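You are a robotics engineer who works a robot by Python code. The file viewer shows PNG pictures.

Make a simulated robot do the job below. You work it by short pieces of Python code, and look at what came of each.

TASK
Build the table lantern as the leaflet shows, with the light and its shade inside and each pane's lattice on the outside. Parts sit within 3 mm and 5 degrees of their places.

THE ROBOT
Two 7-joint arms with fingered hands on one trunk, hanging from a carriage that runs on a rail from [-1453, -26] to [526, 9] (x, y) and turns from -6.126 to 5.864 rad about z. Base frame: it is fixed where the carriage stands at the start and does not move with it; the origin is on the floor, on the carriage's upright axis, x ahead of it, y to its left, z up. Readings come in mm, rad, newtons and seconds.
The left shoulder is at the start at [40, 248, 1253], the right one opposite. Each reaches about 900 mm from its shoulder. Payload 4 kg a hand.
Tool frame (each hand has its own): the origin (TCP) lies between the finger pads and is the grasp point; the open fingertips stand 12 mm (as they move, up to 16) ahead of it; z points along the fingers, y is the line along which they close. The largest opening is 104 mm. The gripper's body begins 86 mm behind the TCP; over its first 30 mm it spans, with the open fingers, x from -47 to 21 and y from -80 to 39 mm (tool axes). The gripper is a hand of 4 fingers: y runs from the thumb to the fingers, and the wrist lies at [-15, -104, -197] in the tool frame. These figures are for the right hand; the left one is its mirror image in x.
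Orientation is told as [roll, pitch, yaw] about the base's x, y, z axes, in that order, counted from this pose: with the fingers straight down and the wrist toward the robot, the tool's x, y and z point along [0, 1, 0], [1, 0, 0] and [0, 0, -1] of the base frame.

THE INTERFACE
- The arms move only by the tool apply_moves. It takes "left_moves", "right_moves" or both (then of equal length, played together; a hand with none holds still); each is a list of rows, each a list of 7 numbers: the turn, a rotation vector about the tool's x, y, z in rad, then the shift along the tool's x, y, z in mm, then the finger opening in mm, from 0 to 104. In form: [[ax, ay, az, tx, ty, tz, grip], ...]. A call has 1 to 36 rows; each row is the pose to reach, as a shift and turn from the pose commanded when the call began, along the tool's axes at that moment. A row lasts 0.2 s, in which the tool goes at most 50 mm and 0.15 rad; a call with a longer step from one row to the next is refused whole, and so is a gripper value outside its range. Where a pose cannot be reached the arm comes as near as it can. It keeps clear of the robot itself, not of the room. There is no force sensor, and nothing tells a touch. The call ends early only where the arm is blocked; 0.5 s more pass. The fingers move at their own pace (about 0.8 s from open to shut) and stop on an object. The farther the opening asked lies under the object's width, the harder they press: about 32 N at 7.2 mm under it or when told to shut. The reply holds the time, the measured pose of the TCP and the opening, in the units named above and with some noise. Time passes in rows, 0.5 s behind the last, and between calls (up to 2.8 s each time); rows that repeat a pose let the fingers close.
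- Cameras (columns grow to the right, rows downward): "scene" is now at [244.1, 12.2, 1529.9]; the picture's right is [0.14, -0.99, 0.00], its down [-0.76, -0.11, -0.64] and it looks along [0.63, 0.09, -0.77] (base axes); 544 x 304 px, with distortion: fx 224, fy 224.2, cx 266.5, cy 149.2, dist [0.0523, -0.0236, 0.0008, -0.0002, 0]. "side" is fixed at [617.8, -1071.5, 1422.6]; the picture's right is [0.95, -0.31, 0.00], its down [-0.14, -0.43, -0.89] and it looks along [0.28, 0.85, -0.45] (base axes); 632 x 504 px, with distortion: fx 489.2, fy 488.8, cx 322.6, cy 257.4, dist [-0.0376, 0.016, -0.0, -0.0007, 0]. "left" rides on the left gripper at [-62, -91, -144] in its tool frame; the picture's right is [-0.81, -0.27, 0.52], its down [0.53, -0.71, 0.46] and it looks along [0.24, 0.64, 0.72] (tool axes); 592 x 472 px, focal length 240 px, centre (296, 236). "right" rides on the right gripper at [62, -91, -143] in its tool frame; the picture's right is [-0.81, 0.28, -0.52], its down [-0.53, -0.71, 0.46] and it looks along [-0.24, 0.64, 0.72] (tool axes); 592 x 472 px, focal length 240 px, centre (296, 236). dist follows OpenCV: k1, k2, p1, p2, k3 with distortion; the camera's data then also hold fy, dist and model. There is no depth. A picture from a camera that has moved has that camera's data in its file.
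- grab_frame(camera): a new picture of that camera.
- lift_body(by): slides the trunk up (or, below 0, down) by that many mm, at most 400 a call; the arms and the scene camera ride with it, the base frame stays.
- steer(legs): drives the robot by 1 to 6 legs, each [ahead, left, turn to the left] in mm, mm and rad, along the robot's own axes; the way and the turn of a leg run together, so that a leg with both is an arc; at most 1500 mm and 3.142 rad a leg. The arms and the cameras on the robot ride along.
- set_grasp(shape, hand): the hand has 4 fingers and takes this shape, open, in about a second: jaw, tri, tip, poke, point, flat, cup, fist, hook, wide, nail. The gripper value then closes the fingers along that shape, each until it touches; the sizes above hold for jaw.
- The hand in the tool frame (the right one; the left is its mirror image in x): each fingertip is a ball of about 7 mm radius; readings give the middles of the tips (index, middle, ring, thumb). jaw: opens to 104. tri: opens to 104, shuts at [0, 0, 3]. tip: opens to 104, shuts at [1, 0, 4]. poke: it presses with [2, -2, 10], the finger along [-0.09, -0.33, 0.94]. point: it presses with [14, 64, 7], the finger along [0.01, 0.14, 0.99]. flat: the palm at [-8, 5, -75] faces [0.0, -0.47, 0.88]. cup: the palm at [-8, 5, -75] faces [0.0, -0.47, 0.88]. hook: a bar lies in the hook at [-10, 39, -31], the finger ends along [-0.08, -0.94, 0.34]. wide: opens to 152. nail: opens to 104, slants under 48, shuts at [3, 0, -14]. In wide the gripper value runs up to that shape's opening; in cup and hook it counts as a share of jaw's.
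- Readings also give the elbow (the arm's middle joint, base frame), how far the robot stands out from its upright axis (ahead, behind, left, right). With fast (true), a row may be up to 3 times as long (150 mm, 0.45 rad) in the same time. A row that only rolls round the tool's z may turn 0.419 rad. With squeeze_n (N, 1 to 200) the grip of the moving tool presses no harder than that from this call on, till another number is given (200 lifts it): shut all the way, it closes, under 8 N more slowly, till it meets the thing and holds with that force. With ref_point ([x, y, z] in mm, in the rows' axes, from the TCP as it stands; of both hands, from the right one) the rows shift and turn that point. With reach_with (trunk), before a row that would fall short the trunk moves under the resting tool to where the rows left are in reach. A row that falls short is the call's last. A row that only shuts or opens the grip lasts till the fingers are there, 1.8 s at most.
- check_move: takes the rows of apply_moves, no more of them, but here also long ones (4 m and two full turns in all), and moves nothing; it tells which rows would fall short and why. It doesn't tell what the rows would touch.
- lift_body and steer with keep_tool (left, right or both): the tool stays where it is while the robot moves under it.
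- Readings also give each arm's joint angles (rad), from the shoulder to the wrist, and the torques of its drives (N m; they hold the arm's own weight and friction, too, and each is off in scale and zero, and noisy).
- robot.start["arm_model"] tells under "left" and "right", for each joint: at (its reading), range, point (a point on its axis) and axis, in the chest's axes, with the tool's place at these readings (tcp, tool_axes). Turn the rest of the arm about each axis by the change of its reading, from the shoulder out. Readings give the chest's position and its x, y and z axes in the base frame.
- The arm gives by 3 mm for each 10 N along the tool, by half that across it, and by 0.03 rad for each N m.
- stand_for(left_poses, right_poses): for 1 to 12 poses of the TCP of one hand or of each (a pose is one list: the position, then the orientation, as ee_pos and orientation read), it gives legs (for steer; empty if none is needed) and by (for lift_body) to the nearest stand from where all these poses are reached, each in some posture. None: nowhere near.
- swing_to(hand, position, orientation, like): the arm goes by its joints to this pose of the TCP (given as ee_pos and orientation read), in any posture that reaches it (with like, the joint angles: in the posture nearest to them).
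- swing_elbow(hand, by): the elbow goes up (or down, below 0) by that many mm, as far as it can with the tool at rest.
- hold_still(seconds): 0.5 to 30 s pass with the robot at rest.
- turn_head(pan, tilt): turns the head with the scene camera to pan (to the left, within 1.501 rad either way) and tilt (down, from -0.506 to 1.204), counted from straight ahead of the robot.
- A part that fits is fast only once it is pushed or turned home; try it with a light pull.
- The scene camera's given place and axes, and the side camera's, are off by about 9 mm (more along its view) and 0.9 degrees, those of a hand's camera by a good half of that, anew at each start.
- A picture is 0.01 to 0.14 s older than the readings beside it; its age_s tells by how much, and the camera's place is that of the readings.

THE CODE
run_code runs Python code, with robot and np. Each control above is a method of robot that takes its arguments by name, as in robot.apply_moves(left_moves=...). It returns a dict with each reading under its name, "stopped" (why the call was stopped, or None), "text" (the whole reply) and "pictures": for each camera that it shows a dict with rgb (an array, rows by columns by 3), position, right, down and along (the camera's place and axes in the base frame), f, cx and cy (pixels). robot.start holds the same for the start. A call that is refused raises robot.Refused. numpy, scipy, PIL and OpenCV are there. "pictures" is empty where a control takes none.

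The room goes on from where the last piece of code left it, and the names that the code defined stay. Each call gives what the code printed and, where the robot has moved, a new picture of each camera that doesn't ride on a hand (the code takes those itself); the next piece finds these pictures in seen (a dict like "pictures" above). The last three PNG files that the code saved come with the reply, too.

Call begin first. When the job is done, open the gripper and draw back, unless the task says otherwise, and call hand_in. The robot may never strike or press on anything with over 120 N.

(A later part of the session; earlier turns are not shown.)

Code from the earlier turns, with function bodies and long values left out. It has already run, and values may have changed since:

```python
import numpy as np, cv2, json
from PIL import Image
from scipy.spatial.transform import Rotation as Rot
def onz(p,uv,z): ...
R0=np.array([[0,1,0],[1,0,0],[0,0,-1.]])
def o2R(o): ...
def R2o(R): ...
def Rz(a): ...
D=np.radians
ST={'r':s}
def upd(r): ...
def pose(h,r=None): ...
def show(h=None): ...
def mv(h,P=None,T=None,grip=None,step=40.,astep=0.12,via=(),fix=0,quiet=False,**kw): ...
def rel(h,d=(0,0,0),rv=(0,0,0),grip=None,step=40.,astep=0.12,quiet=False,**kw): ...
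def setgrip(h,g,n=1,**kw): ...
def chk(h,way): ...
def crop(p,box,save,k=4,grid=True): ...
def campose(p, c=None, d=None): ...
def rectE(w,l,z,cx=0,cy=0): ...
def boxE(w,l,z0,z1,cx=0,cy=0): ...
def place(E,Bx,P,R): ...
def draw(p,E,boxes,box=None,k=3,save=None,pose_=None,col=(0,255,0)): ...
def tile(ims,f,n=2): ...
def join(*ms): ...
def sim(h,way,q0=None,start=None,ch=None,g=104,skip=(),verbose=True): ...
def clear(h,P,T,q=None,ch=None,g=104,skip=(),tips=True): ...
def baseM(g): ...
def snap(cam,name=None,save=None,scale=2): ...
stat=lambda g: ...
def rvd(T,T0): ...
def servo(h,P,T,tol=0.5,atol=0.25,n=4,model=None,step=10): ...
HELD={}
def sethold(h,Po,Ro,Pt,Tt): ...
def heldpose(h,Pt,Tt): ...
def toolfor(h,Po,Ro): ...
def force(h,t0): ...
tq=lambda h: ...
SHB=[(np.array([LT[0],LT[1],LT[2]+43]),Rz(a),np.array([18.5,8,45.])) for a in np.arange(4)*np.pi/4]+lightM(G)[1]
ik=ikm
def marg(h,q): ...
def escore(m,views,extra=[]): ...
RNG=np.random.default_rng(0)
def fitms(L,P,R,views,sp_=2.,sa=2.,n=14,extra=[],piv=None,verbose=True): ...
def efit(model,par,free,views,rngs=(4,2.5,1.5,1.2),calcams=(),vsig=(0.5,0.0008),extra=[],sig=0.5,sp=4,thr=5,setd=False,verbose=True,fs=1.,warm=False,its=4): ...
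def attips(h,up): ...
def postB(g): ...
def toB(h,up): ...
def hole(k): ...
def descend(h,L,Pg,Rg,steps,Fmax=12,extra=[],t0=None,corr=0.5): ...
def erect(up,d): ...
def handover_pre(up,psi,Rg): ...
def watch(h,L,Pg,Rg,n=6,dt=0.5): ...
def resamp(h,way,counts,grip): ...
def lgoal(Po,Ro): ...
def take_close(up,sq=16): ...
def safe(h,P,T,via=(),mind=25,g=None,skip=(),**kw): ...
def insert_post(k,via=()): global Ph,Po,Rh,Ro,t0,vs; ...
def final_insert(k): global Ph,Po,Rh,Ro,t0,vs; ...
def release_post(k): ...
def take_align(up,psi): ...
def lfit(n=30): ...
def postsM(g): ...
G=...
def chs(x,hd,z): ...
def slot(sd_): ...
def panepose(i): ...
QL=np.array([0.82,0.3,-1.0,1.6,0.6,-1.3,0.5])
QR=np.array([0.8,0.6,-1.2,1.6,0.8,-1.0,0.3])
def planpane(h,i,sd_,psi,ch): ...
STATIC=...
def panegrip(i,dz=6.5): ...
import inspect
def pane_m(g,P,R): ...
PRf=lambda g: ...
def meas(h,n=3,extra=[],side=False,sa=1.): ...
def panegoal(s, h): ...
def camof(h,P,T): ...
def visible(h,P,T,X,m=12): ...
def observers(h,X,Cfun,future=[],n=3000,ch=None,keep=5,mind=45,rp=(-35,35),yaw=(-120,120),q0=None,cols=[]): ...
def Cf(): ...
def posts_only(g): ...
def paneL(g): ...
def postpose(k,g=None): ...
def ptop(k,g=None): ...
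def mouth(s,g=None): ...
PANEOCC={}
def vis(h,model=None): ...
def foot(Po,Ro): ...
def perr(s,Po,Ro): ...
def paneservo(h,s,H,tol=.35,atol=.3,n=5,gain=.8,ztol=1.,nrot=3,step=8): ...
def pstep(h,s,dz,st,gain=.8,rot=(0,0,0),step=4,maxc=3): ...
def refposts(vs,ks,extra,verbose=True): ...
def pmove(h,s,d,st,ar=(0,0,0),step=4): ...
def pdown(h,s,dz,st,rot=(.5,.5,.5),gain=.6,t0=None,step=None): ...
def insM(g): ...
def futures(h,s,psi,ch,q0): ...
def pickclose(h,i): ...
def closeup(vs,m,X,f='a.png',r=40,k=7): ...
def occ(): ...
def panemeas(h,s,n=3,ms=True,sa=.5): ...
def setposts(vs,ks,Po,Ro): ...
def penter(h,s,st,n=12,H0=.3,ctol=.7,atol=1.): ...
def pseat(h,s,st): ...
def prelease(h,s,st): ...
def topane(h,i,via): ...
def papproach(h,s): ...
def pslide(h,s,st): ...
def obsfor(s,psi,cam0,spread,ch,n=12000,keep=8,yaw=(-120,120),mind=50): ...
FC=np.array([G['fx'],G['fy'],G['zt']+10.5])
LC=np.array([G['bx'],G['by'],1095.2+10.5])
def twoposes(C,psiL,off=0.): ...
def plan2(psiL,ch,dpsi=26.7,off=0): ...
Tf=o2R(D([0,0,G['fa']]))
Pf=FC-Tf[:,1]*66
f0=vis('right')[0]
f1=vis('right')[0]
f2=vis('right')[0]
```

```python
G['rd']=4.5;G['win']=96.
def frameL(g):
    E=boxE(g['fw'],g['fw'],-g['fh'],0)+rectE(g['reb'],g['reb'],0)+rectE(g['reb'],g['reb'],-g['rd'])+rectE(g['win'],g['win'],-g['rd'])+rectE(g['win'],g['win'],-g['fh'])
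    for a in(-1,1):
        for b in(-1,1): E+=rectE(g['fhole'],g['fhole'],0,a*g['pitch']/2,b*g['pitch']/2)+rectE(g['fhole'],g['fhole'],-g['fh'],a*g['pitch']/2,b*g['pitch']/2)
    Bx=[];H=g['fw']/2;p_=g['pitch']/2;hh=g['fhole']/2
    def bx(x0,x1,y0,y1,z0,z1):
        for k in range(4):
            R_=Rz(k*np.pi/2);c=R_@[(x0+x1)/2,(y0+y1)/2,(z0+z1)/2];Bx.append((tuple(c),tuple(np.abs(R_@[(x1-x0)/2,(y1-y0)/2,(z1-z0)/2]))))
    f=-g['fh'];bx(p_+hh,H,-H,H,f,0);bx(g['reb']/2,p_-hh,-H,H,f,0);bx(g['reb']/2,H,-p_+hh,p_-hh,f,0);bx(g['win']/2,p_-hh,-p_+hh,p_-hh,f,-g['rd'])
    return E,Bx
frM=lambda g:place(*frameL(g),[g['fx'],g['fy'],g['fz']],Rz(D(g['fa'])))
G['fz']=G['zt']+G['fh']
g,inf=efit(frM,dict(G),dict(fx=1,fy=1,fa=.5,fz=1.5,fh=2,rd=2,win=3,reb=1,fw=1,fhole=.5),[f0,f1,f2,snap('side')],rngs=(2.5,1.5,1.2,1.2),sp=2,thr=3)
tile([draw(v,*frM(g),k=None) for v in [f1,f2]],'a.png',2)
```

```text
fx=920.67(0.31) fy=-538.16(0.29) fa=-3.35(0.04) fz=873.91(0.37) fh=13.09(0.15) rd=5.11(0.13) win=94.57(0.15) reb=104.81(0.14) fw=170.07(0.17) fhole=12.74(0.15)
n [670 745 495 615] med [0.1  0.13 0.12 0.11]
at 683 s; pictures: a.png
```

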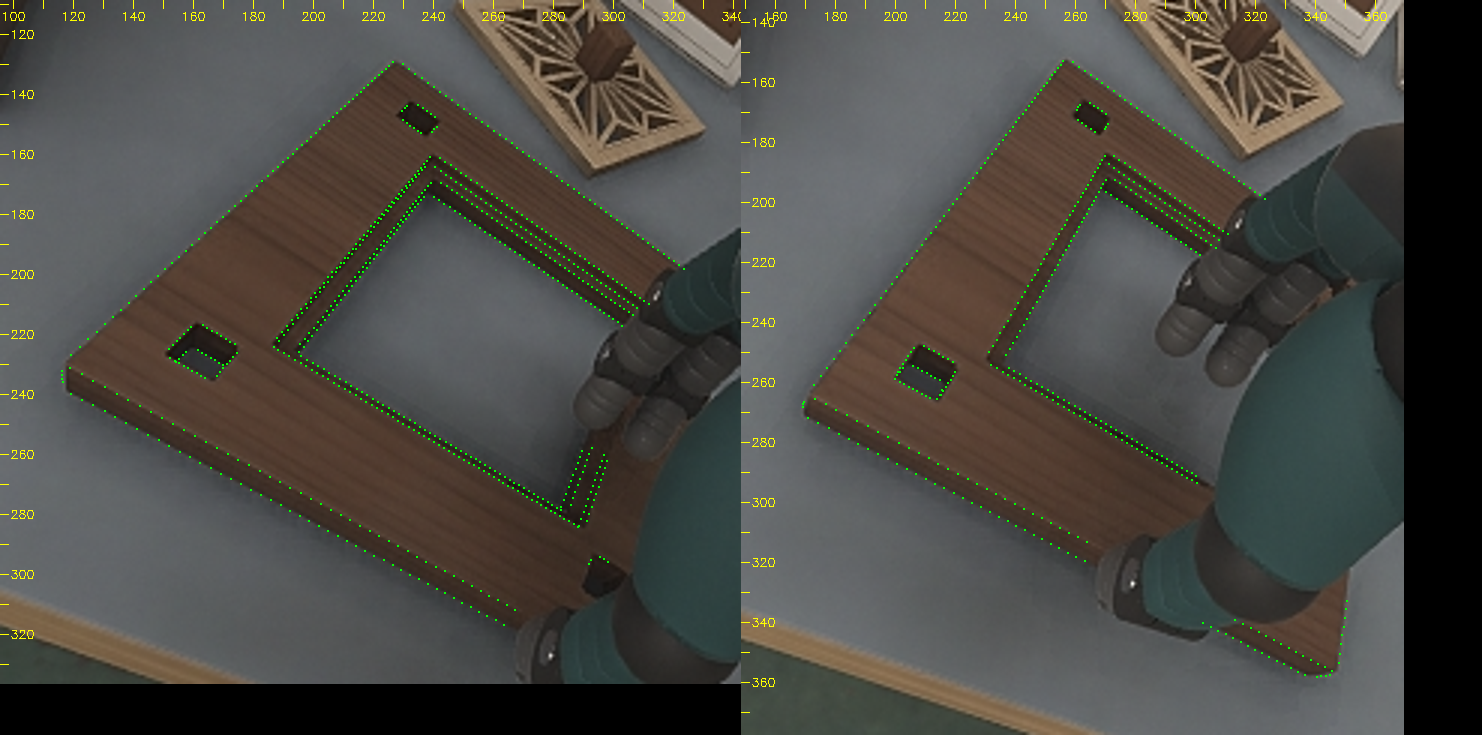

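```python
for k in['fx','fy','fa','fz','fh','rd','win','reb','fw','fhole']: G[k]=float(g[k])
LF=frameL(G)
print(STATIC)
FC=np.array([G['fx'],G['fy'],G['fz']]);Tf=o2R(D([0,0,G['fa']]))
Pf=FC-Tf[:,1]*66.2;Pf[2]=G['zt']+11
p,Pt,Tt=vis('right');rel('right',Pf+[0,0,8]-Pt,rvd(Tf,Tt),step=8)
p,Pt,Tt=servo('right',Pf+[0,0,6],Tf,tol=.7,n=3)
setgrip('right',47)
t0=tq('right')
for dz in[3,2,1.5,1.5,1.5]:
    rel('right',[0,0,-dz],step=2,quiet=True);p,Pt,Tt=vis('right');F=force('right',t0);print(Pt-Pf,F.round(1),np.array(ST['r']['right_fingertips'])[[0,1,3]].ravel())
    if F[2]>4: break
```

```text
[<function <lambda> at 0x7fd17ee08f40>, <function <lambda> at 0x7fd17ee09760>, <function <lambda> at 0x7fd17ee0a0c0>, <function <lambda> at 0x7fd17ee0ade0>, <function <lambda> at 0x7fd17ee0b1a0>, <function insM at 0x7fd17ee08900>]
  WARN locate right [0.24808322324958704] [423] [ 0.27 -0.8  -0.41]
right at [ 852.7 -535.   880.2] err [1.12 2.02 1.01] [ 0.15 -0.14 -0.24] open 54.3 t 684.0
  WARN locate right [0.2251946745550587] [377] [-0.09  0.61 -0.39]
 servo [ 1.66  0.16 -1.58] [ 0.2  -0.17 -0.24] [377] [0.23]
 servo [ 0.25 -0.53  0.37] [-0.15  0.07  0.25] [373] [0.21]
right open 47.4 tips [[9.5, 31.6, 3.8], [-9.7, 31.0, 4.1], [-24.7, -7.0, -56.4], [-0.4, -31.8, 3.1]]
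[1.27 0.94 1.87] [-2.2  0.4  3.2] [  9.5  31.6   3.8  -9.6  30.3   3.9   0.2 -32.    3.6]
  WARN locate right [0.2466992641587015] [367] [-0.46 -0.11 -0.07]
[0.7  0.78 0.29] [-2.1  0.4  2.7] [  9.5  31.6   3.8  -9.6  30.3   3.9   0.2 -32.    3.6]
  WARN locate right [0.23257297631382373] [363] [-0.03 -0.48 -1.09]
[ 0.92  0.93 -0.73] [-0.3 -0.5  2.9] [  9.5  31.6   3.8  -9.6  30.3   3.9   0.2 -32.    3.6]
  WARN locate right [0.22179685315841813] [362] [ 0.27  0.12 -0.19]
[ 1.16  0.77 -0.85] [ 0.2 -0.4  4.5] [  8.6  30.2   3.5  -9.6  30.3   3.9   0.2 -32.    3.6]
at 688 s; pictures: scene, side
```

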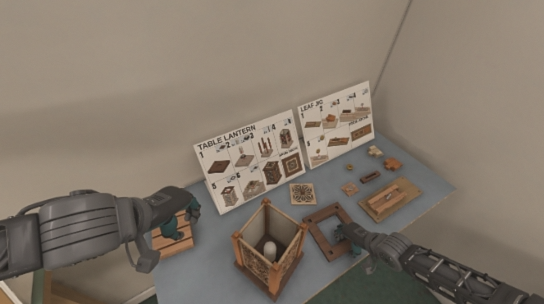

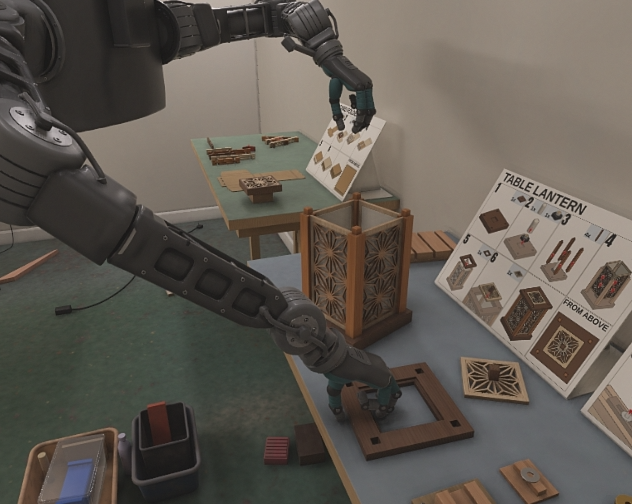

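```python
def dropstatic(test):
    for f_ in list(STATIC):
        if test(f_): STATIC.remove(f_);print('removed')
dropstatic(lambda f_: np.linalg.norm(np.array(f_(G)[0]).reshape(-1,3).mean(0)[:2]-FC[:2])<60 if len(f_(G)[0]) else False)
setgrip('right',41)
rel('right',[0,0,-2.],step=2,quiet=True);print(force('right',t0))
setgrip('right',0,n=2,squeeze_n=16);print(force('right',t0))
p,Pt,Tt=vis('right');sethold('right',FC,Rz(D(G['fa'])),Pt,Tt)
def fmeas(n=3,sa=.8,sp_=.8,other=False,side=True,extra=None):
    p,Pt,Tt=vis('right');vs=[p]+([vis('left')[0]] if other else [])+([snap('side')] if side else [])
    Po,Ro=fitms(LF,*heldpose('right',Pt,Tt),vs,sp_=sp_,sa=sa,n=n,piv=Pt,extra=extra or [],verbose=False);sethold('right',Po,Ro,Pt,Tt)
    a,b=HELD['right'];tips=np.array(ST['r']['right_fingertips'])[[0,1,3]];tl=(tips-a)@b
    print('frame',Po,'tilt',np.degrees(Rot.from_matrix(Ro).as_euler('xyz')),'| inhand',a,np.degrees(rvd(b,R0.T)),'| tips x,h',tl[:,0].round(1),(tl[:,2]+G['fh']).round(1),ST['r']['time_s'])
    return vs,Po,Ro,Pt,Tt
fs=fmeas(side=False);print(Pt-Pf)
draw(fs[0][0],*place(*LF,*fs[1:3]),box=(150,150,400,400),k=4,save='a.png');
```

```text
removed
right open 38.3 tips [[7.9, 25.8, 4.2], [-9.1, 26.2, 2.9], [-24.4, -7.0, -61.1], [1.3, -23.8, 1.8]]
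[0.09 0.28 7.1 ]
right open 34.6 tips [[8.3, 23.8, 4.0], [-8.2, 24.4, 2.2], [-25.1, -7.5, -62.3], [0.6, -23.7, 3.2]]
[-2.52  0.7   9.33]
  WARN locate right [0.23068060954059277] [201] [-1.64 -0.45 -0.05]
frame [ 919.54 -539.21  874.35] tilt [ 0.12  0.06 -3.42] | inhand [-0.64 66.03 -2.47] [ 0.04 -0.28 -0.28] | tips x,h [-42.2 -41.7 -89.7] [6.6 8.3 7.4] 690.5
[-0.76  0.03 -0.14]
at 691 s; pictures: scene, side, a.png
```

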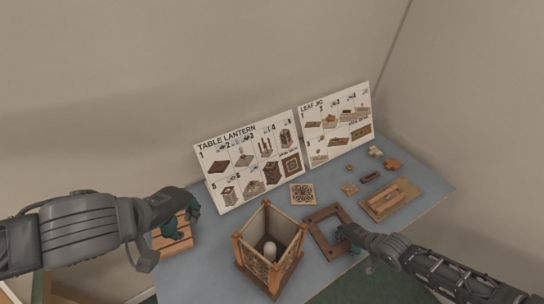

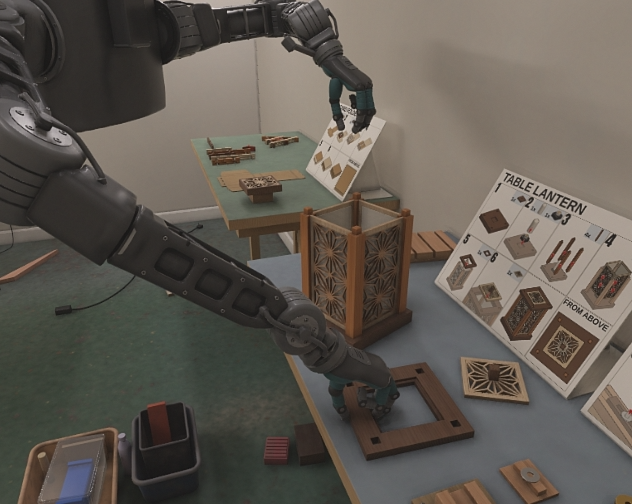

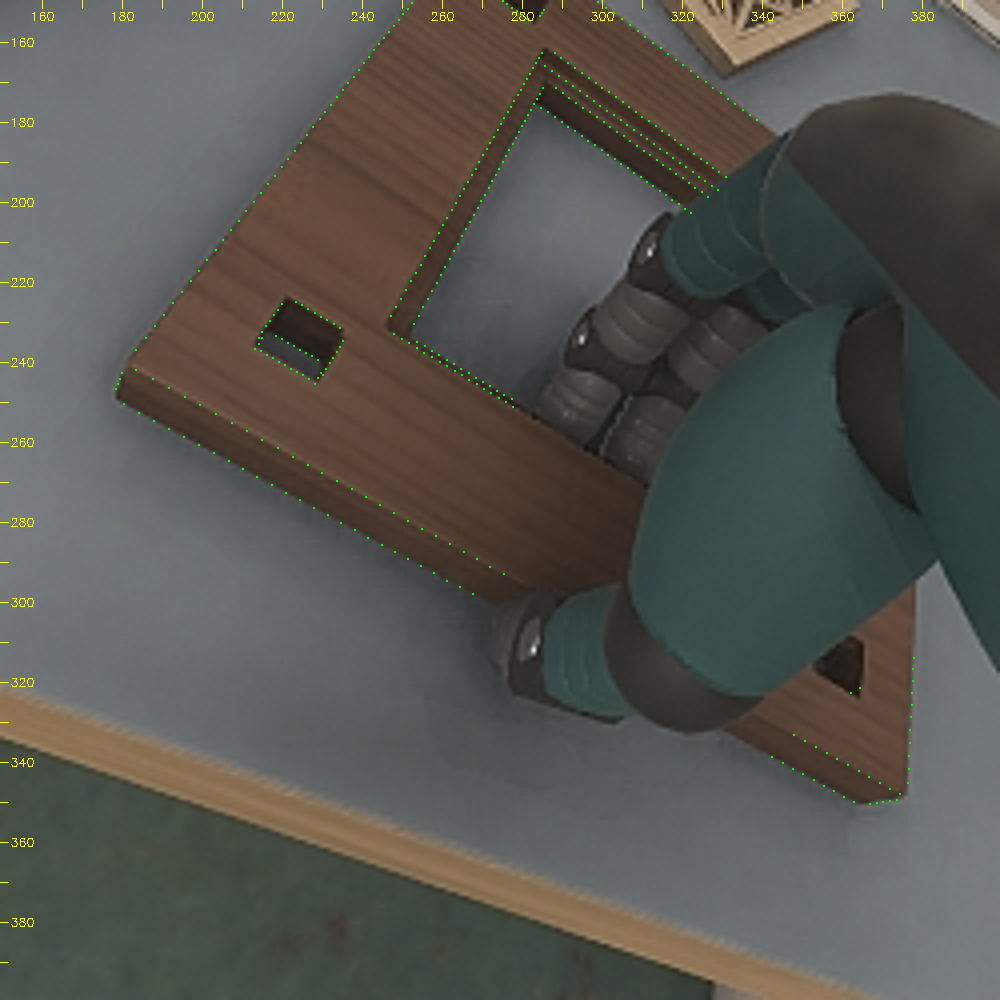

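```python
for dz in[6,4,4]:
    rel('right',[0,0,dz],step=2.5,quiet=True);fs=fmeas(side=False,sa=1.2,n=4);print('   F',force('right',t0).round(1),ST['r']['right_opening'],'tool',(fs[3]-Pf))
```

```text
WARN locate right [0.361686771216763] [208] [-0.66 -1.42 -0.61]
frame [ 919.77 -538.95  874.92] tilt [ 0.18  0.96 -3.31] | inhand [-0.44 66.34 -1.46] [ 0.8 -0.2 -0.3] | tips x,h [-41.2 -41.9 -89.4] [7.2 8.8 8.8] 691.6
   F [-0.3 -0.2 -1.3] 34.1 tool [-1.   -0.02  1.7 ]
  WARN locate right [0.26246739832411986] [210] [-0.56 -1.47 -1.59]
frame [ 919.85 -538.73  876.64] tilt [ 0.31  2.18 -3.41] | inhand [-0.56 66.62 -0.07] [ 1.95 -0.11 -0.2 ] | tips x,h [-41.8 -41.9 -89.6] [7.3 7.6 8.4] 692.5
   F [ 0.2 -0.1 -2.4] 34.2 tool [-1.18  0.33  4.88]
  WARN locate right [0.23208064711711665] [219] [-0.65 -0.77 -0.34]
frame [ 918.93 -538.76  880.23] tilt [ 0.4   2.79 -3.39] | inhand [-0.51 66.74  0.64] [ 2.5  -0.01 -0.24] | tips x,h [-41.9 -42.  -89.7] [7.6 7.9 8.2] 693.2
   F [-0.6 -0.2 -1.7] 34.0 tool [-2.22  0.28  9.25]
at 693 s; pictures: scene, side
```

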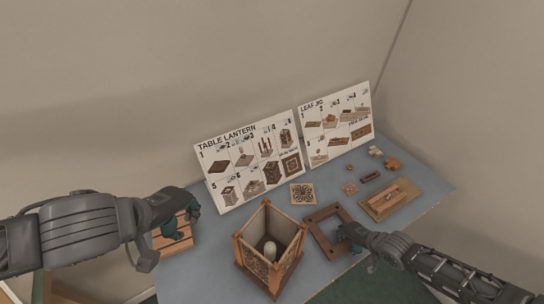

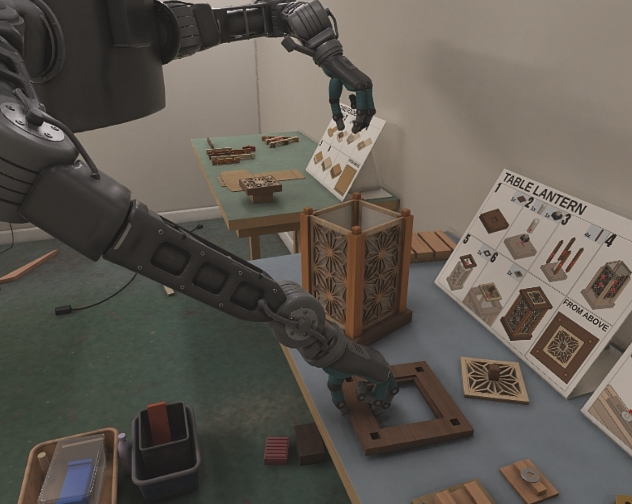

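```python
rel('right',[0,0,0],rv=-Tf[:,0]*D(2.8),astep=.02,quiet=True);fs=fmeas(side=False,sa=.5,n=2)
for k in range(3):
    upd(robot.hold_still(seconds=1.5));fs=fmeas(side=False,sa=.5,n=2)
for d in([0,-10,0],[0,10,0],[-10,0,0],[10,0,0]):
    rel('right',d,step=5,quiet=True);fs=fmeas(side=False,sa=.5,n=2)
print(ST['r']['right_fingertips'],ST['r']['right_opening'])
```

```text
WARN locate right [0.27978917956628163] [222] [-0.21 -0.12  0.08]
frame [ 920.54 -538.53  883.28] tilt [ 0.28  0.04 -3.44] | inhand [-0.5  66.73  0.67] [ 2.58  0.12 -0.24] | tips x,h [-41.9 -42.  -89.7] [7.5 7.9 8.1] 694.2
  WARN locate right [0.2781302385788794] [218] [ 0.06 -0.38 -0.28]
frame [ 921.   -538.82  882.84] tilt [ 0.26  0.09 -3.53] | inhand [-0.55 66.74  0.73] [ 2.63  0.11 -0.16] | tips x,h [-41.9 -41.8 -90. ] [7.6 7.5 8.1] 695.7
  WARN locate right [0.25573347404490404] [217] [ 0.05 -0.4  -0.24]
frame [ 920.26 -539.9   883.26] tilt [ 0.5  -0.43 -4.54] | inhand [-1.59 66.2   0.31] [2.11 0.32 0.84] | tips x,h [-42.3 -41.4 -89.2] [7.5 7.9 7.3] 697.2
  WARN locate right [0.24758495124080096] [216] [-0.   -0.42 -0.22]
frame [ 920.21 -539.91  883.29] tilt [ 0.51 -0.42 -4.54] | inhand [-1.6  66.18  0.31] [2.12 0.32 0.85] | tips x,h [-42.3 -41.4 -89.2] [7.5 7.9 7.3] 698.7
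  WARN locate right [0.2715347361608673] [204] [-0.99 -0.93 -1.01]
frame [ 920.8  -549.46  885.05] tilt [ 0.47 -0.33 -3.93] | inhand [-1.41 66.27  0.43] [2.26 0.35 0.28] | tips x,h [-42.2 -41.6 -88.9] [7.5 7.9 7.5] 699.4
  WARN locate right [0.2618268900601274] [224] [-0.73 -1.29 -0.41]
frame [ 918.98 -539.61  884.62] tilt [ 0.43 -0.1  -3.56] | inhand [-1.14 66.33  0.5 ] [ 2.32  0.27 -0.17] | tips x,h [-42.2 -41.8 -89. ] [7.5 8.  7.5] 700.1
  WARN locate right [0.27906473192980796] [224] [-0.92 -0.61 -0.96]
frame [ 909.7  -538.32  883.31] tilt [ 0.44 -0.18 -3.53] | inhand [-1.19 66.28  0.52] [ 2.39  0.34 -0.15] | tips x,h [-42.2 -41.7 -88.9] [7.5 8.  7.4] 700.8
  WARN locate right [0.28992945663920866] [215] [-1.24 -0.8  -1.33]
frame [ 919.12 -538.94  882.93] tilt [ 0.39 -0.11 -3.57] | inhand [-1.26 66.33  0.6 ] [ 2.41  0.31 -0.08] | tips x,h [-42.2 -41.8 -89. ] [7.6 8.1 7.4] 701.5
[[8.9, 23.9, 4.3], [-9.9, 24.4, 3.9], [-25.1, -3.7, -66.1], [0.2, -22.8, 2.5]] 33.6
at 701 s; pictures: scene, side
```

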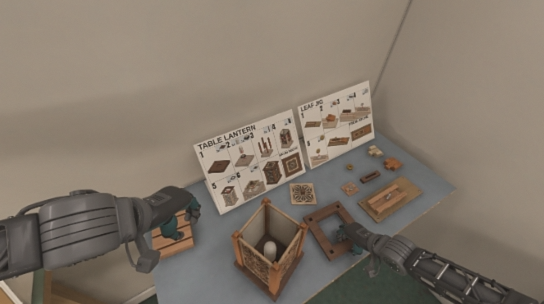

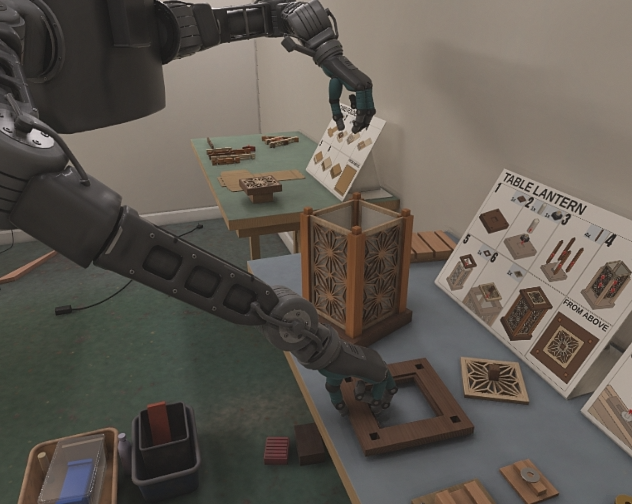

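```python
TOPC=np.mean([ptop(k) for k in(1,2,3,4)],0);RL=Rz(D(G['ba']));print(TOPC,[(RL.T@(ptop(k)-TOPC)).round(2) for k in(1,2,3,4)])
def fgoal(h): return TOPC+[0,0,G['fh']+h],RL
Pgo,Tgo=toolfor('right',*fgoal(45));print(Pgo,np.degrees(R2o(Tgo)))
Pc,Tc=pose('right')
wayF=[(Pc+[0,-8,40],Tc),(np.array([Pc[0],Pc[1]-8,Pgo[2]+5]),Tc),(Pgo,Tgo)]
e,w,q1=sim('right',wayF,g=38,skip=('table',));chk('right',wayF+[(Pgo-[0,0,48],Tgo)])
q2,_=ik('right',Pgo-[0,0,45],Tgo,q1);print(marg('right',q1),marg('right',q2))
X=[TOPC+RL@[a*90,b*90,z] for a in(-1,1) for b in(-1,1) for z in(-100,50)]
col=[(TOPC+[0,0,30],RL,np.array([90,90,40.]))]
ol=observers('left',X,lambda:np.array([920,-20,1190])+RNG.uniform(-1,1,3)*[120,50,40],[(Pgo,Tgo,q1),(Pgo-[0,0,45],Tgo,q2)],n=14000,keep=10,rp=(-50,50),mind=45,cols=col,yaw=(-150,0))
```

```text
[ 945.6  -274.65 1095.15] [array([63.92, 64.44,  0.  ]), array([ 64.3 , -64.29,  -0.  ]), array([-64.14, -64.32,  -0.  ]), array([-64.09,  64.18,   0.  ])]
[ 884.2  -299.66 1151.05] [-0.31 -2.41 23.25]
sim right ikerr 0.0 (32.1, 'post3', 'hand1') q [ 1.6   0.78 -1.76  2.    1.32 -0.74  0.31]
every row is in reach
right fingertips at the last pose, as now bent (base frame): [[902.0, -282.0, 1101.0], [910.0, -300.0, 1101.0], [887.0, -326.0, 1170.0], [862.0, -309.0, 1101.0]]
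(0.52, 4) (0.55, 4)
0 P [1012.  -81. 1120.] o [  4. -15. -75.] cam [ 909.   20. 1229.] (73.1, 'post1', 'hand0') 48 (0.23, 4)
1 P [1067. -152. 1093.] o [ -9. -13. -86.] cam [1018.  -32. 1218.] (64.5, 'post1', 'hand0') 49 (0.78, 4)
2 P [1034.  -80. 1058.] o [-21.  -3. -72.] cam [ 996.   13. 1209.] (57.2, 'rack', 'hand6') 66 (0.65, 4)
3 P [1047.  -90. 1080.] o [-15. -10. -77.] cam [ 997.   16. 1217.] (65.9, 'rack', 'hand2') 61 (0.63, 4)
4 P [ 961.  -81. 1057.] o [-28.  -0. -50.] cam [ 912.   -3. 1211.] (69.5, 'post1', 'hand0') 50 (0.33, 4)
5 P [1044. -110. 1096.] o [ -6. -25. -78.] cam [ 967.   23. 1191.] (65.6, 'post1', 'hand0') 47 (0.52, 4)
6 P [1027.  -85. 1081.] o [-21. -12. -69.] cam [ 977.   26. 1215.] (75.1, 'post1', 'hand0') 54 (0.55, 4)
7 P [1011.  -72. 1071.] o [-35.  -2. -69.] cam [1004.   29. 1221.] (58.9, 'rack', 'hand6') 59 (0.66, 5)
8 P [1069. -151. 1105.] o [ -1. -36. -92.] cam [1015.    9. 1169.] (66.8, 'post1', 'hand0') 51 (0.49, 3)
9 P [1075. -130. 1105.] o [   8.  -30. -101.] cam [1021.   28. 1173.] (71.8, 'rack', 'hand7') 63 (0.47, 3)
73 candidates
at 701 s; pictures: scene, side
```

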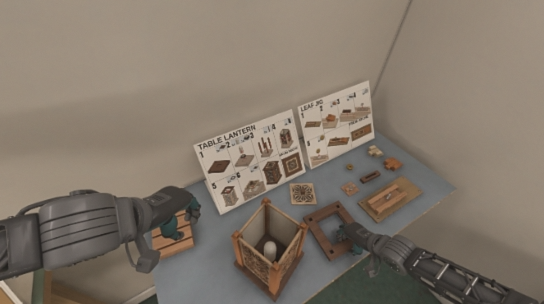

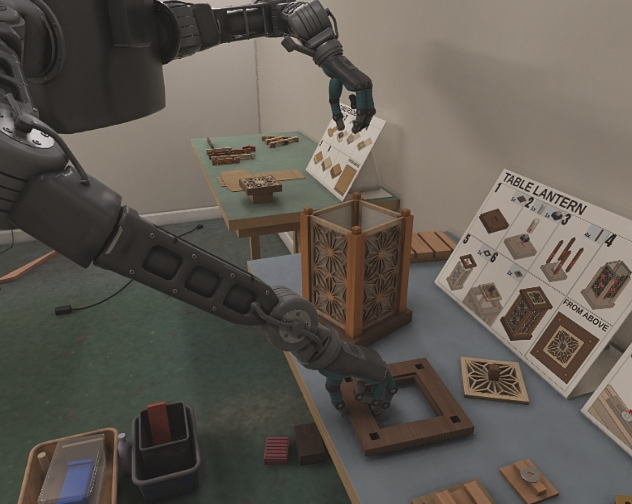

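```python
safe('left',ol[8][0]+[0,15,0],ol[8][1],mind=40)
pl=vis('left')[0];ps=snap('side');print(pl['inf']['med'],pl['inf']['d'])
g=refposts([pl,ps],[1,2,3,4],insM(G)[1])
print([(RL.T@(ptop(k,g)-TOPC)).round(2) for k in(1,2,3,4)])
fs=fmeas(side=False,sa=.5,n=2)
draw(pl,*stat(G),box=(0,0,592,472),k=2,save='a.png');
```

```text
left at [1067.6 -134.9 1105.1] err [ 1.53 -1.38 -0.26] [ 0.24 -0.17  0.03] open 19.1 t 703.8
  WARN locate left [0.2598728441976362] [638] [ 0.32 -1.31  0.75]
[0.2598728441976362] [[ 0.32 -1.31  0.75  0.    0.01  0.  ]]
post tops moved {1: array([-0.5 ,  1.25]), 2: array([-1.73,  0.37]), 3: array([-1.9 , -0.53]), 4: array([-0.78,  1.8 ])} [0.12700186452019227, 0.17722512480404914]
[array([63.96, 65.79, -0.  ]), array([ 62.87, -63.26,  -0.  ]), array([-66.09, -64.06,  -0.  ]), array([-64.09,  66.14,  -0.01])]
  WARN locate right [0.27883053077402054] [217] [-0.85 -0.87 -1.54]
frame [ 919.63 -539.08  882.84] tilt [ 0.52 -0.07 -3.7 ] | inhand [-1.2  66.3   0.65] [ 2.47  0.43 -0.01] | tips x,h [-42.2 -41.7 -88.9] [7.5 7.7 7.4] 703.8
at 704 s; pictures: scene, side, a.png
```

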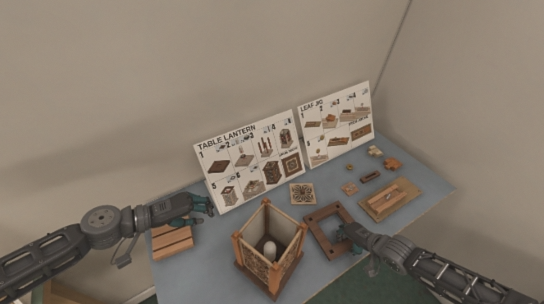

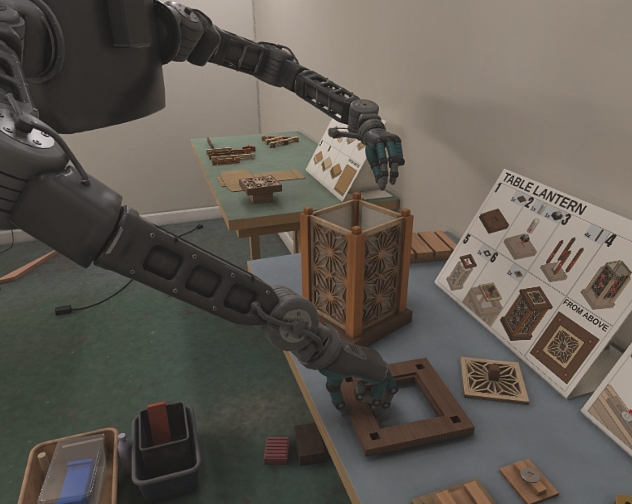

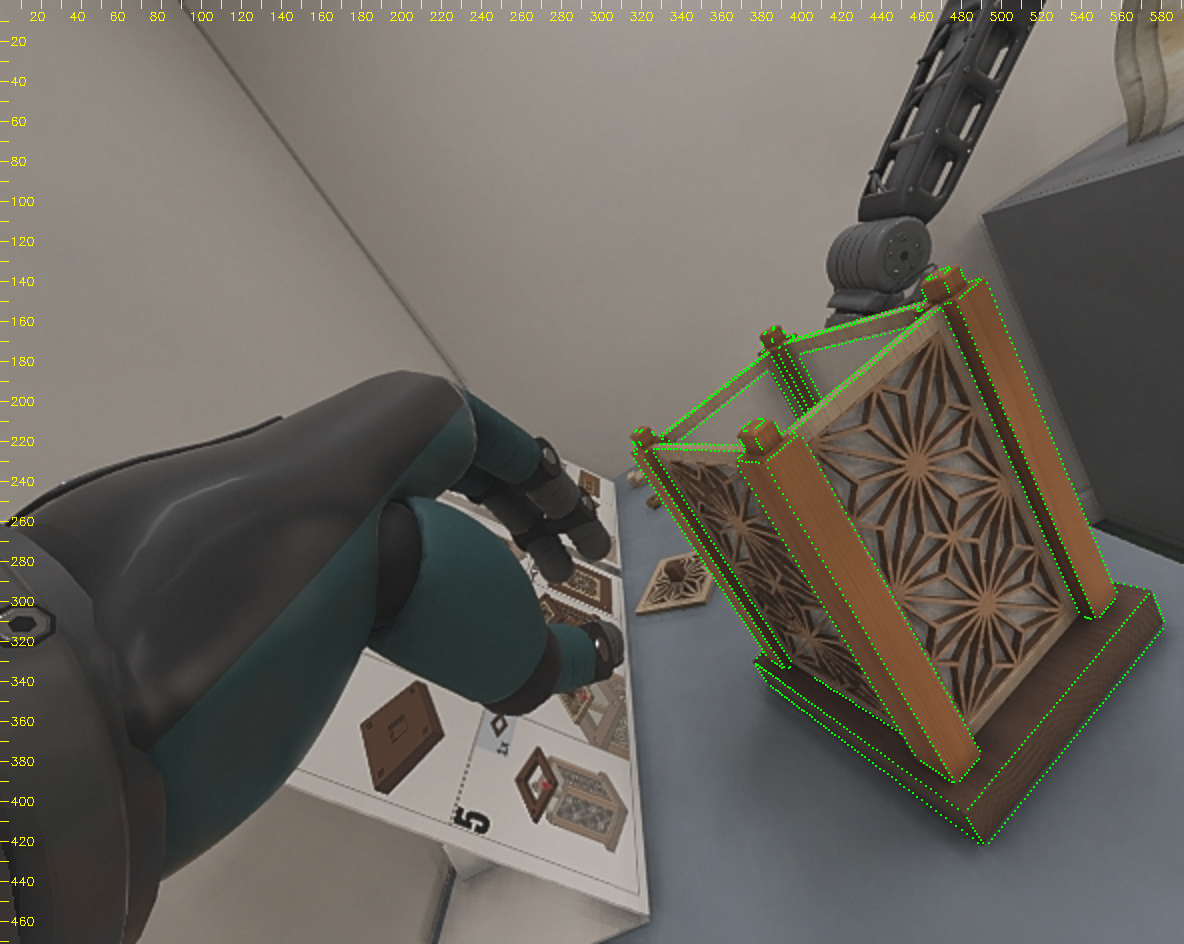

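```python
def lantM(g): return join(baseM(g),postsM(g))
fr=dict(bx=1,by=1,ba=.3)
for k in(1,2,3,4): fr.update({'%dx'%k:.3,'%dy'%k:.3,'%da'%k:.5,'%db'%k:.5,'%dc'%k:1.})
pl2=snap('left');pl2['d']=pl['d'].copy()
for views,vsig in [([ps,f0,f2,pl],(1.2,.004)),([ps,f0,f2],(1.2,.004)),([ps,pl],(1.2,.004))]:
    g,inf=efit(lantM,dict(G),fr,views,rngs=(3,2,1.5,1.2),extra=insM(G)[1]+SHB,sp=3,vsig=vsig,verbose=False)
    print(inf['med'],inf['n'],'base',round(g['bx']-G['bx'],2),round(g['by']-G['by'],2),round(g['ba']-G['ba'],2));print(np.degrees(inf['d'][:,3:]).round(2).tolist(),inf['d'][:,:3].round(1).tolist())
    print([(RL.T@(ptop(k,g)-TOPC))[:2].round(2).tolist() for k in(1,2,3,4)])
```

```text
(model, par, free, views, rngs=(4, 2.5, 1.5, 1.2), calcams=(), vsig=(0.5, 0.0008), extra=[], sig=0.5, sp=4, thr=5, setd=False, verbose=True, fs=1.0, warm=False, its=4)
[0.17405570470876464, 0.16849519041780459, 0.19496926787023405, 0.14639346126642275] [404 458 279 805] base 0.45 -0.16 0.0
[[-0.08, -0.02, 0.04], [-0.19, 0.01, 0.0], [-0.01, 0.02, 0.07], [0.23, 0.21, 0.18]] [[-0.1, -0.5, 0.4], [-0.3, 0.0, -0.4], [-0.6, -1.1, 0.4], [-0.0, -1.2, 0.4]]
[[64.24, 65.51], [63.26, -63.91], [-65.45, -64.42], [-64.19, 65.04]]
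[0.1677181578458021, 0.16380669928344965, 0.20033070858944113] [407 458 279] base 0.6 0.02 0.02
[[-0.05, 0.02, -0.0], [-0.15, 0.01, -0.0], [0.01, 0.01, 0.08]] [[-0.2, -0.4, 0.4], [-0.2, -0.0, -0.3], [-0.4, -1.0, 0.2]]
[[63.82, 64.24], [63.25, -64.0], [-65.67, -64.5], [-64.34, 64.49]]
[0.17037779626082566, 0.13885933188874422] [408 808] base 0.29 -0.45 -0.09
[[-0.1, -0.03, 0.05], [0.2, 0.24, 0.18]] [[0.0, -0.2, 0.1], [0.1, -1.3, 0.3]]
[[64.25, 65.46], [63.56, -63.32], [-64.82, -63.79], [-64.39, 64.81]]
at 704 s; pictures: none, as the robot has not moved
```

```python
TOPC=TOPC+RL@[-.45,.25,0]
Pc,Tc=pose('right');Pgo,Tgo=toolfor('right',*fgoal(40))
mv('right',Pc+[0,-5,25],Tc,step=8,quiet=True)
safe('right',np.array([Pc[0],Pc[1]-8,Pgo[2]+5]),Tc,g=38,skip=('table',),step=20)
PANEOCC['right']=LF
fs=fmeas(side=False,sa=.5,n=3)
a,b=HELD['right'];inner=a[2]-(a[1]-24)*np.tan(rvd(b,R0.T)[0]);print('inner height',inner)
if abs(inner+1.22)<.6:
    Pgo,Tgo=toolfor('right',*fgoal(40));safe('right',Pgo,Tgo,g=38,mind=15,step=15,astep=.04)
    fs=fmeas(other=True,side=True,sa=.5,n=3,extra=occ())
    tile([draw(v,*join(place(*LF,*fs[1:3]),stat(G)),box=b_,k=3) for v,b_ in zip(fs[0],[(120,100,400,400),(280,60,560,300),(260,120,460,320)])],'a.png',2)
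```

```text
right at [ 855.9 -542.3 1151.1] err [-1.6   1.1  -0.08] [ 0.02  0.23 -0.06] open 0.0 t 708.3
  WARN locate right [0.222274460931109] [438] [-0.28 -0.46  0.34]
frame [ 916.61 -550.95 1156.04] tilt [ 2.42  1.5  -4.18] | inhand [-3.83 62.24 -1.2 ] [4.3  2.43 0.48] | tips x,h [-58.  -58.7 -64.2] [3.4 5.  5.3] 708.3
inner height -4.077831109158214
at 708 s; pictures: scene, side
```

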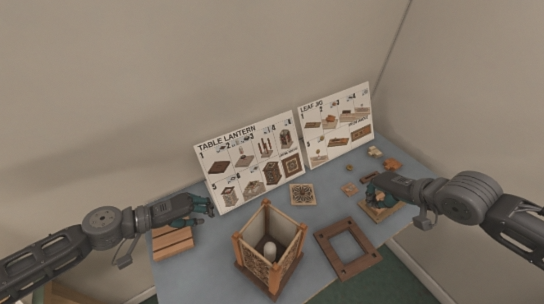

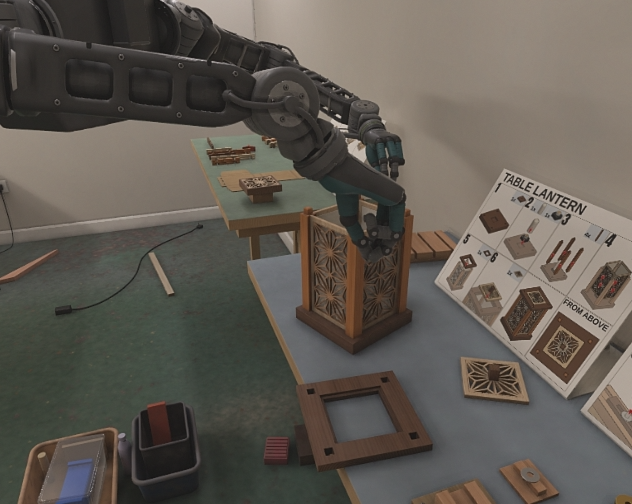

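```python
PANEOCC.clear();setgrip('right',55)
p,Pt,Tt=vis('right');ps=snap('side')
cs=[(297,384),(392,371),(432,444),(317,466)]
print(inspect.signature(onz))
Cn=np.array([onz(ps,*c,874) if len(inspect.signature(onz).parameters)==4 else onz(ps,c,874) for c in cs]);print(Cn)
c0=Cn.mean(0);d=Cn[1]-Cn[0]+Cn[2]-Cn[3];a0=np.arctan2(d[1],d[0]);print(c0,np.degrees(a0))
Po,Ro=fitms(LF,c0,Rz(a0),[p,ps],sp_=[2,2,.5],sa=[.3,.3,1.5],n=8)
print(Po,np.degrees(Rot.from_matrix(Ro).as_euler('xyz')))
draw(p,*join(place(*LF,Po,Ro),stat(G)),box=(0,0,592,472),k=2,save='a.png');
```

```text
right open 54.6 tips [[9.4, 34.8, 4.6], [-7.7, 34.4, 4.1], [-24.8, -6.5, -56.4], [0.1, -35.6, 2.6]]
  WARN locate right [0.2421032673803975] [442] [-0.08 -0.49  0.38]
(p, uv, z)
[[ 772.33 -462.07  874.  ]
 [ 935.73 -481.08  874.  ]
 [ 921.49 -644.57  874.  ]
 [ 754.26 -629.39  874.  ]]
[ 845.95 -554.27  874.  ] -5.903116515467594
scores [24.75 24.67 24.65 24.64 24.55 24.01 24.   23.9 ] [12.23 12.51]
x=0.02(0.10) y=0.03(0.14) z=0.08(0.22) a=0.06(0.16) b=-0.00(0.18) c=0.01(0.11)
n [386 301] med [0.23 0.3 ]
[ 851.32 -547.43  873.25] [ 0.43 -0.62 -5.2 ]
at 709 s; pictures: scene, side, a.png
```

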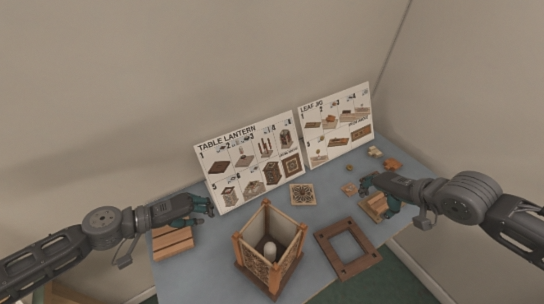

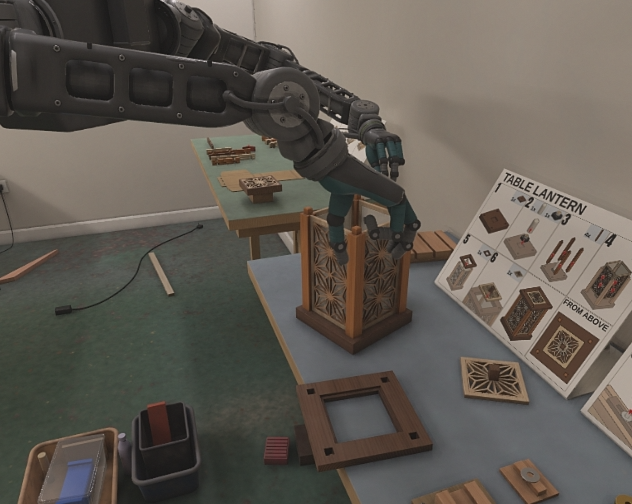

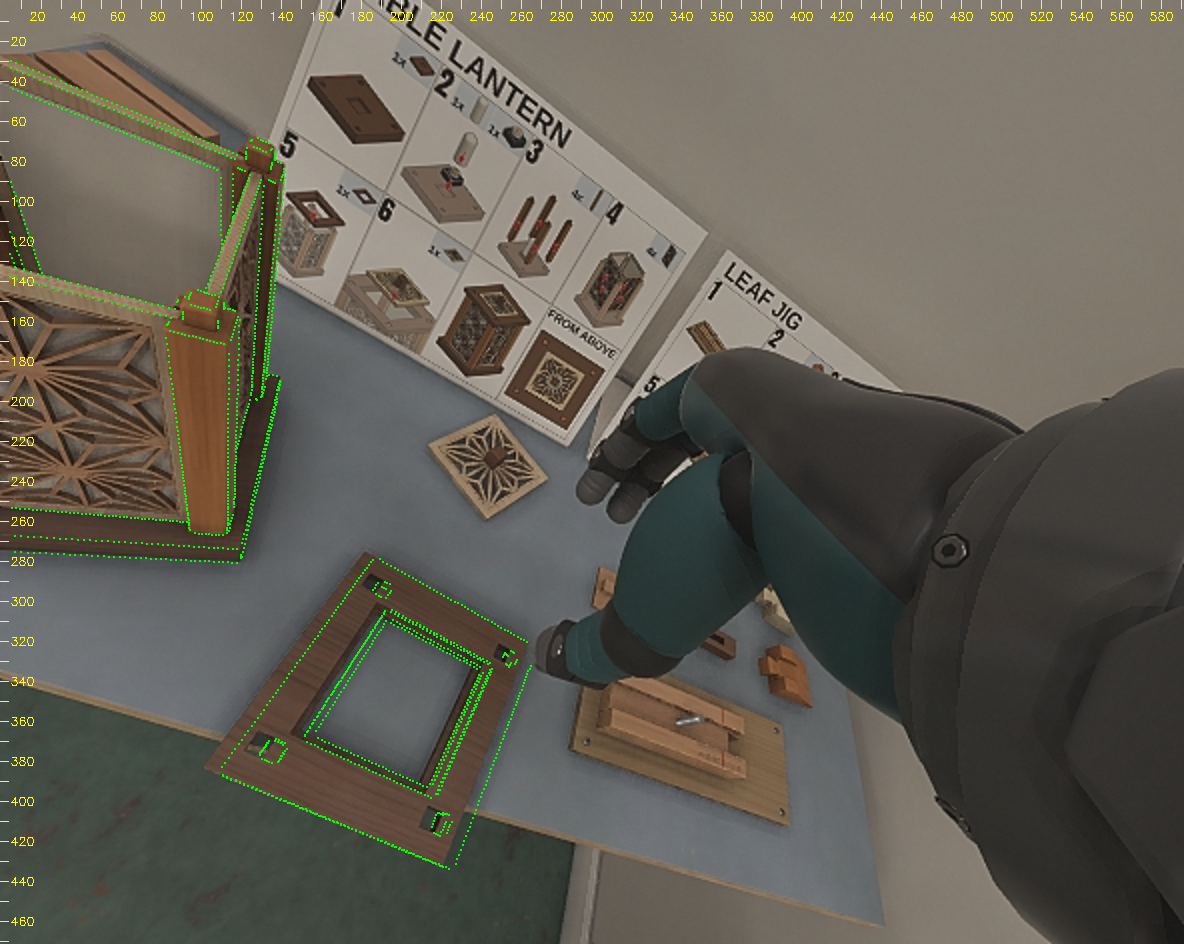

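```python
def onzc(p,uv,z):
    pos,R=campose(p);v=R@np.array([(uv[0]-296)/239.7,(uv[1]-236)/239.7,1]);return pos+v*(z-pos[2])/v[2]
Cn=np.array([onzc(p,c,874) for c in [(102,383),(181,275),(263,320),(224,433)]]);print(Cn)
c0=Cn.mean(0);d=Cn[1]-Cn[0]+Cn[2]-Cn[3];a0=np.arctan2(d[1],d[0])
Po,Ro=fitms(LF,c0,Rz(a0),[p,ps],sp_=[2,2,.5],sa=[.3,.3,1.5],n=8)
print(Po,np.degrees(Rot.from_matrix(Ro).as_euler('xyz')))
print(onzc(p,(2,335.5),861),onzc(p,(110,367),861),onzc(p,(240,403),861),onzc(p,(441,461),861))
Tf=o2R([0,0,Rot.from_matrix(Ro).as_euler('xyz')[2]]);Pf=Po-Tf[:,1]*66.2;Pf[2]=G['zt']+11
sim('right',[(Pf+[0,0,40],Tf),(Pf,Tf),(Pf+[-45,0,-5],Tf)],g=50,skip=('table',));chk('right',[(Pf+[0,0,40],Tf),(Pf,Tf),(Pf+[-45,0,-5],Tf)])
draw(p,*place(*LF,Po,Ro),box=(50,240,300,460),k=4,save='a.png');
```

```text
[[ 775.19 -447.26  874.  ]
 [ 944.13 -459.98  874.  ]
 [ 929.99 -628.26  874.  ]
 [ 759.87 -620.36  874.  ]]
scores [45.04 45.03 45.02 45.01 45.01 45.   45.   44.98] [21.86 23.19]
x=0.01(0.08) y=-0.01(0.09) z=0.01(0.14) a=-0.02(0.11) b=0.04(0.14) c=0.01(0.08)
n [572 433] med [0.17 0.12]
[ 851.96 -538.5   874.48] [-0.19 -0.06 -5.22]
[ 792.09 -323.42  861.  ] [ 794.01 -443.98  861.  ] [ 799.39 -635.58  861.  ] [  809.09 -1122.15   861.  ]
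sim right ikerr 0.0 (154.4, 'post3', 'hand6') q [ 1.03  1.04 -1.82  1.55  0.83 -0.24  0.52]
every row is in reach
right fingertips at the last pose, as now bent (base frame): [[774.0, -526.0, 863.0], [774.0, -543.0, 863.0], [731.0, -556.0, 923.0], [705.0, -528.0, 864.0]]
at 709 s; pictures: scene, side, a.png
```

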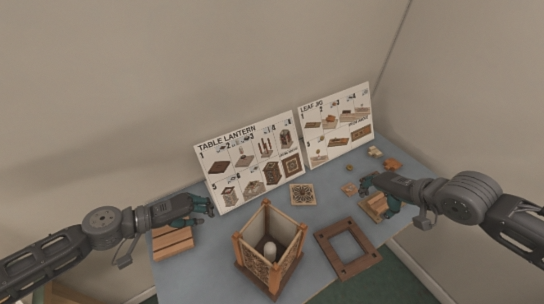

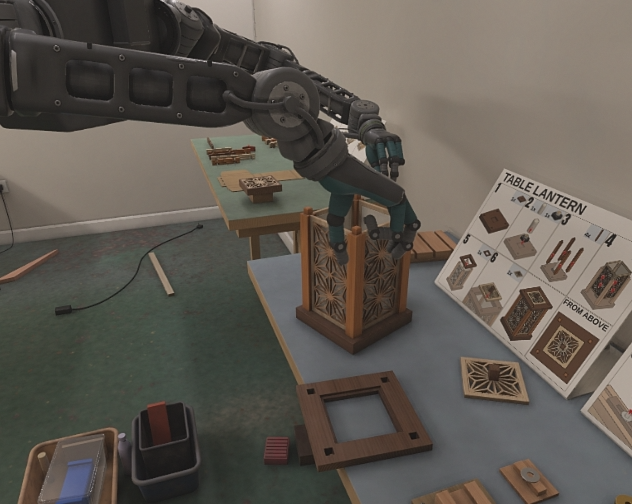

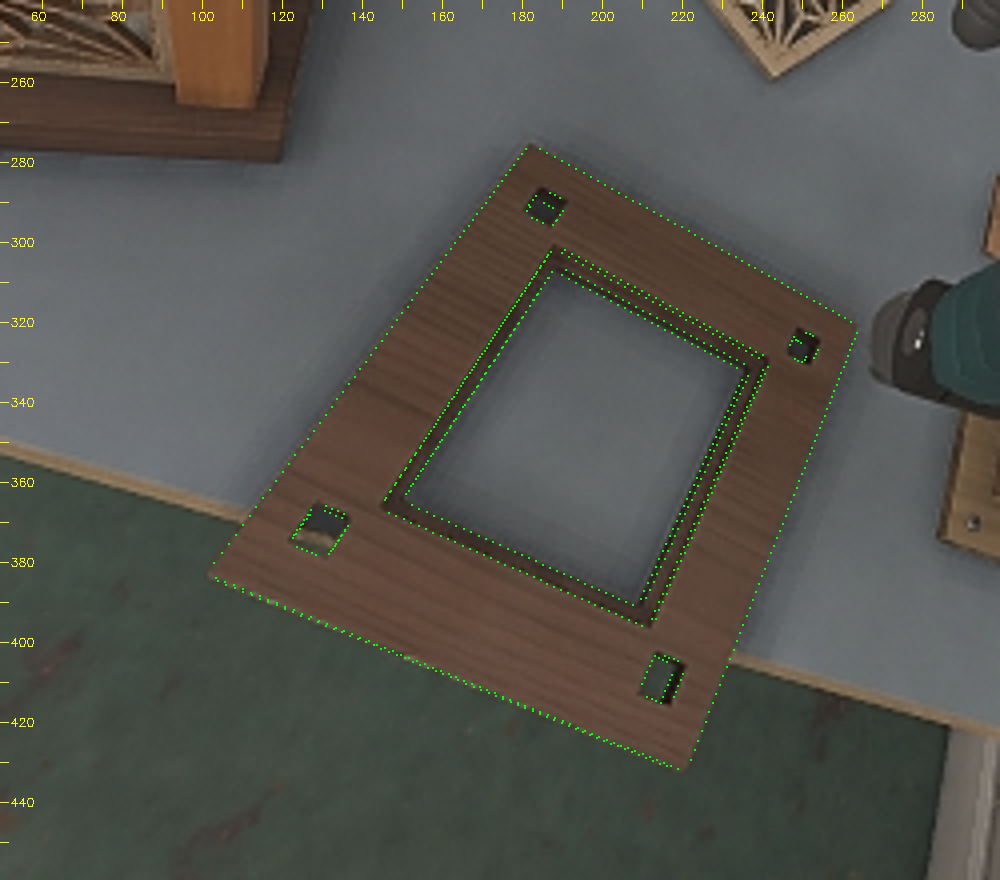

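```python
FP,FR=np.array([Po[0],Po[1],874.]),Rz(D(-5.22))
safe('right',Pf+[0,0,40],Tf,skip=('table',));setgrip('right',47)
def frel(n=3):
    global FP,FR
    p,Pt,Tt=vis('right');vs=[p]
    Po,Ro=fitms(LF,FP,FR,vs,sp_=1.,sa=.6,n=n,verbose=False);FP,FR=Po,Ro;sethold('right',Po,Ro,Pt,Tt)
    a,b=HELD['right'];tips=np.array(ST['r']['right_fingertips'])[[0,1,3]];tl=(tips-a)@b
    print('frame',Po,np.degrees(Rot.from_matrix(Ro).as_euler('xyz')),'| TCP in frame',(-a@b+[0,0,13]).round(1),'rot',np.degrees(rvd(b,R0.T)).round(1),'| tips x,h',tl[:,0].round(1),(tl[:,2]+13).round(1),'sc %.1f'%escore(place(*LF,Po,Ro),vs)[0])
    return p,-a@b+[0,0,13]
p,tc=frel()
rel('right',FR@(np.array([-66.2,0,20])-tc),step=8,quiet=True);p,tc=frel()
rel('right',FR@(np.array([-66.2,0,14])-tc),step=3,quiet=True);p,tc=frel()
```

```text
right at [ 782.  -536.1  911.7] err [4.04 3.62 0.26] [-0.19 -0.16  0.06] open 54.6 t 711.3
right open 46.7 tips [[9.1, 29.4, 4.1], [-8.0, 30.6, 3.3], [-24.8, -7.3, -54.3], [0.3, -30.3, 3.3]]
frame [ 851.22 -538.56  873.65] [ 0.21  0.04 -5.14] | TCP in frame [-70.   -2.6  50.7] rot [-0.2  0.1 -0.1] | tips x,h [ -40.6  -39.5 -100.4] [46.4 47.3 47.5] sc 25.2
  WARN locate right [0.3114190981614097] [192] [-1.47  0.07 -0.18]
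frame [ 851.14 -538.68  873.79] [ 0.13  0.05 -5.09] | TCP in frame [-64.8   2.2  20.8] rot [-0.3  0.1 -0.1] | tips x,h [-35.4 -34.2 -95.1] [16.5 17.4 17.6] sc 23.9
  WARN locate right [0.3023500864749724] [180] [-1.48 -0.21 -0.68]
frame [ 851.04 -538.69  873.7 ] [ 0.15  0.04 -5.12] | TCP in frame [-64.9   1.3  13.9] rot [-0.2  0.1 -0. ] | tips x,h [-35.5 -34.3 -95.2] [ 9.7 10.5 10.7] sc 24.2
at 714 s; pictures: scene, side
```

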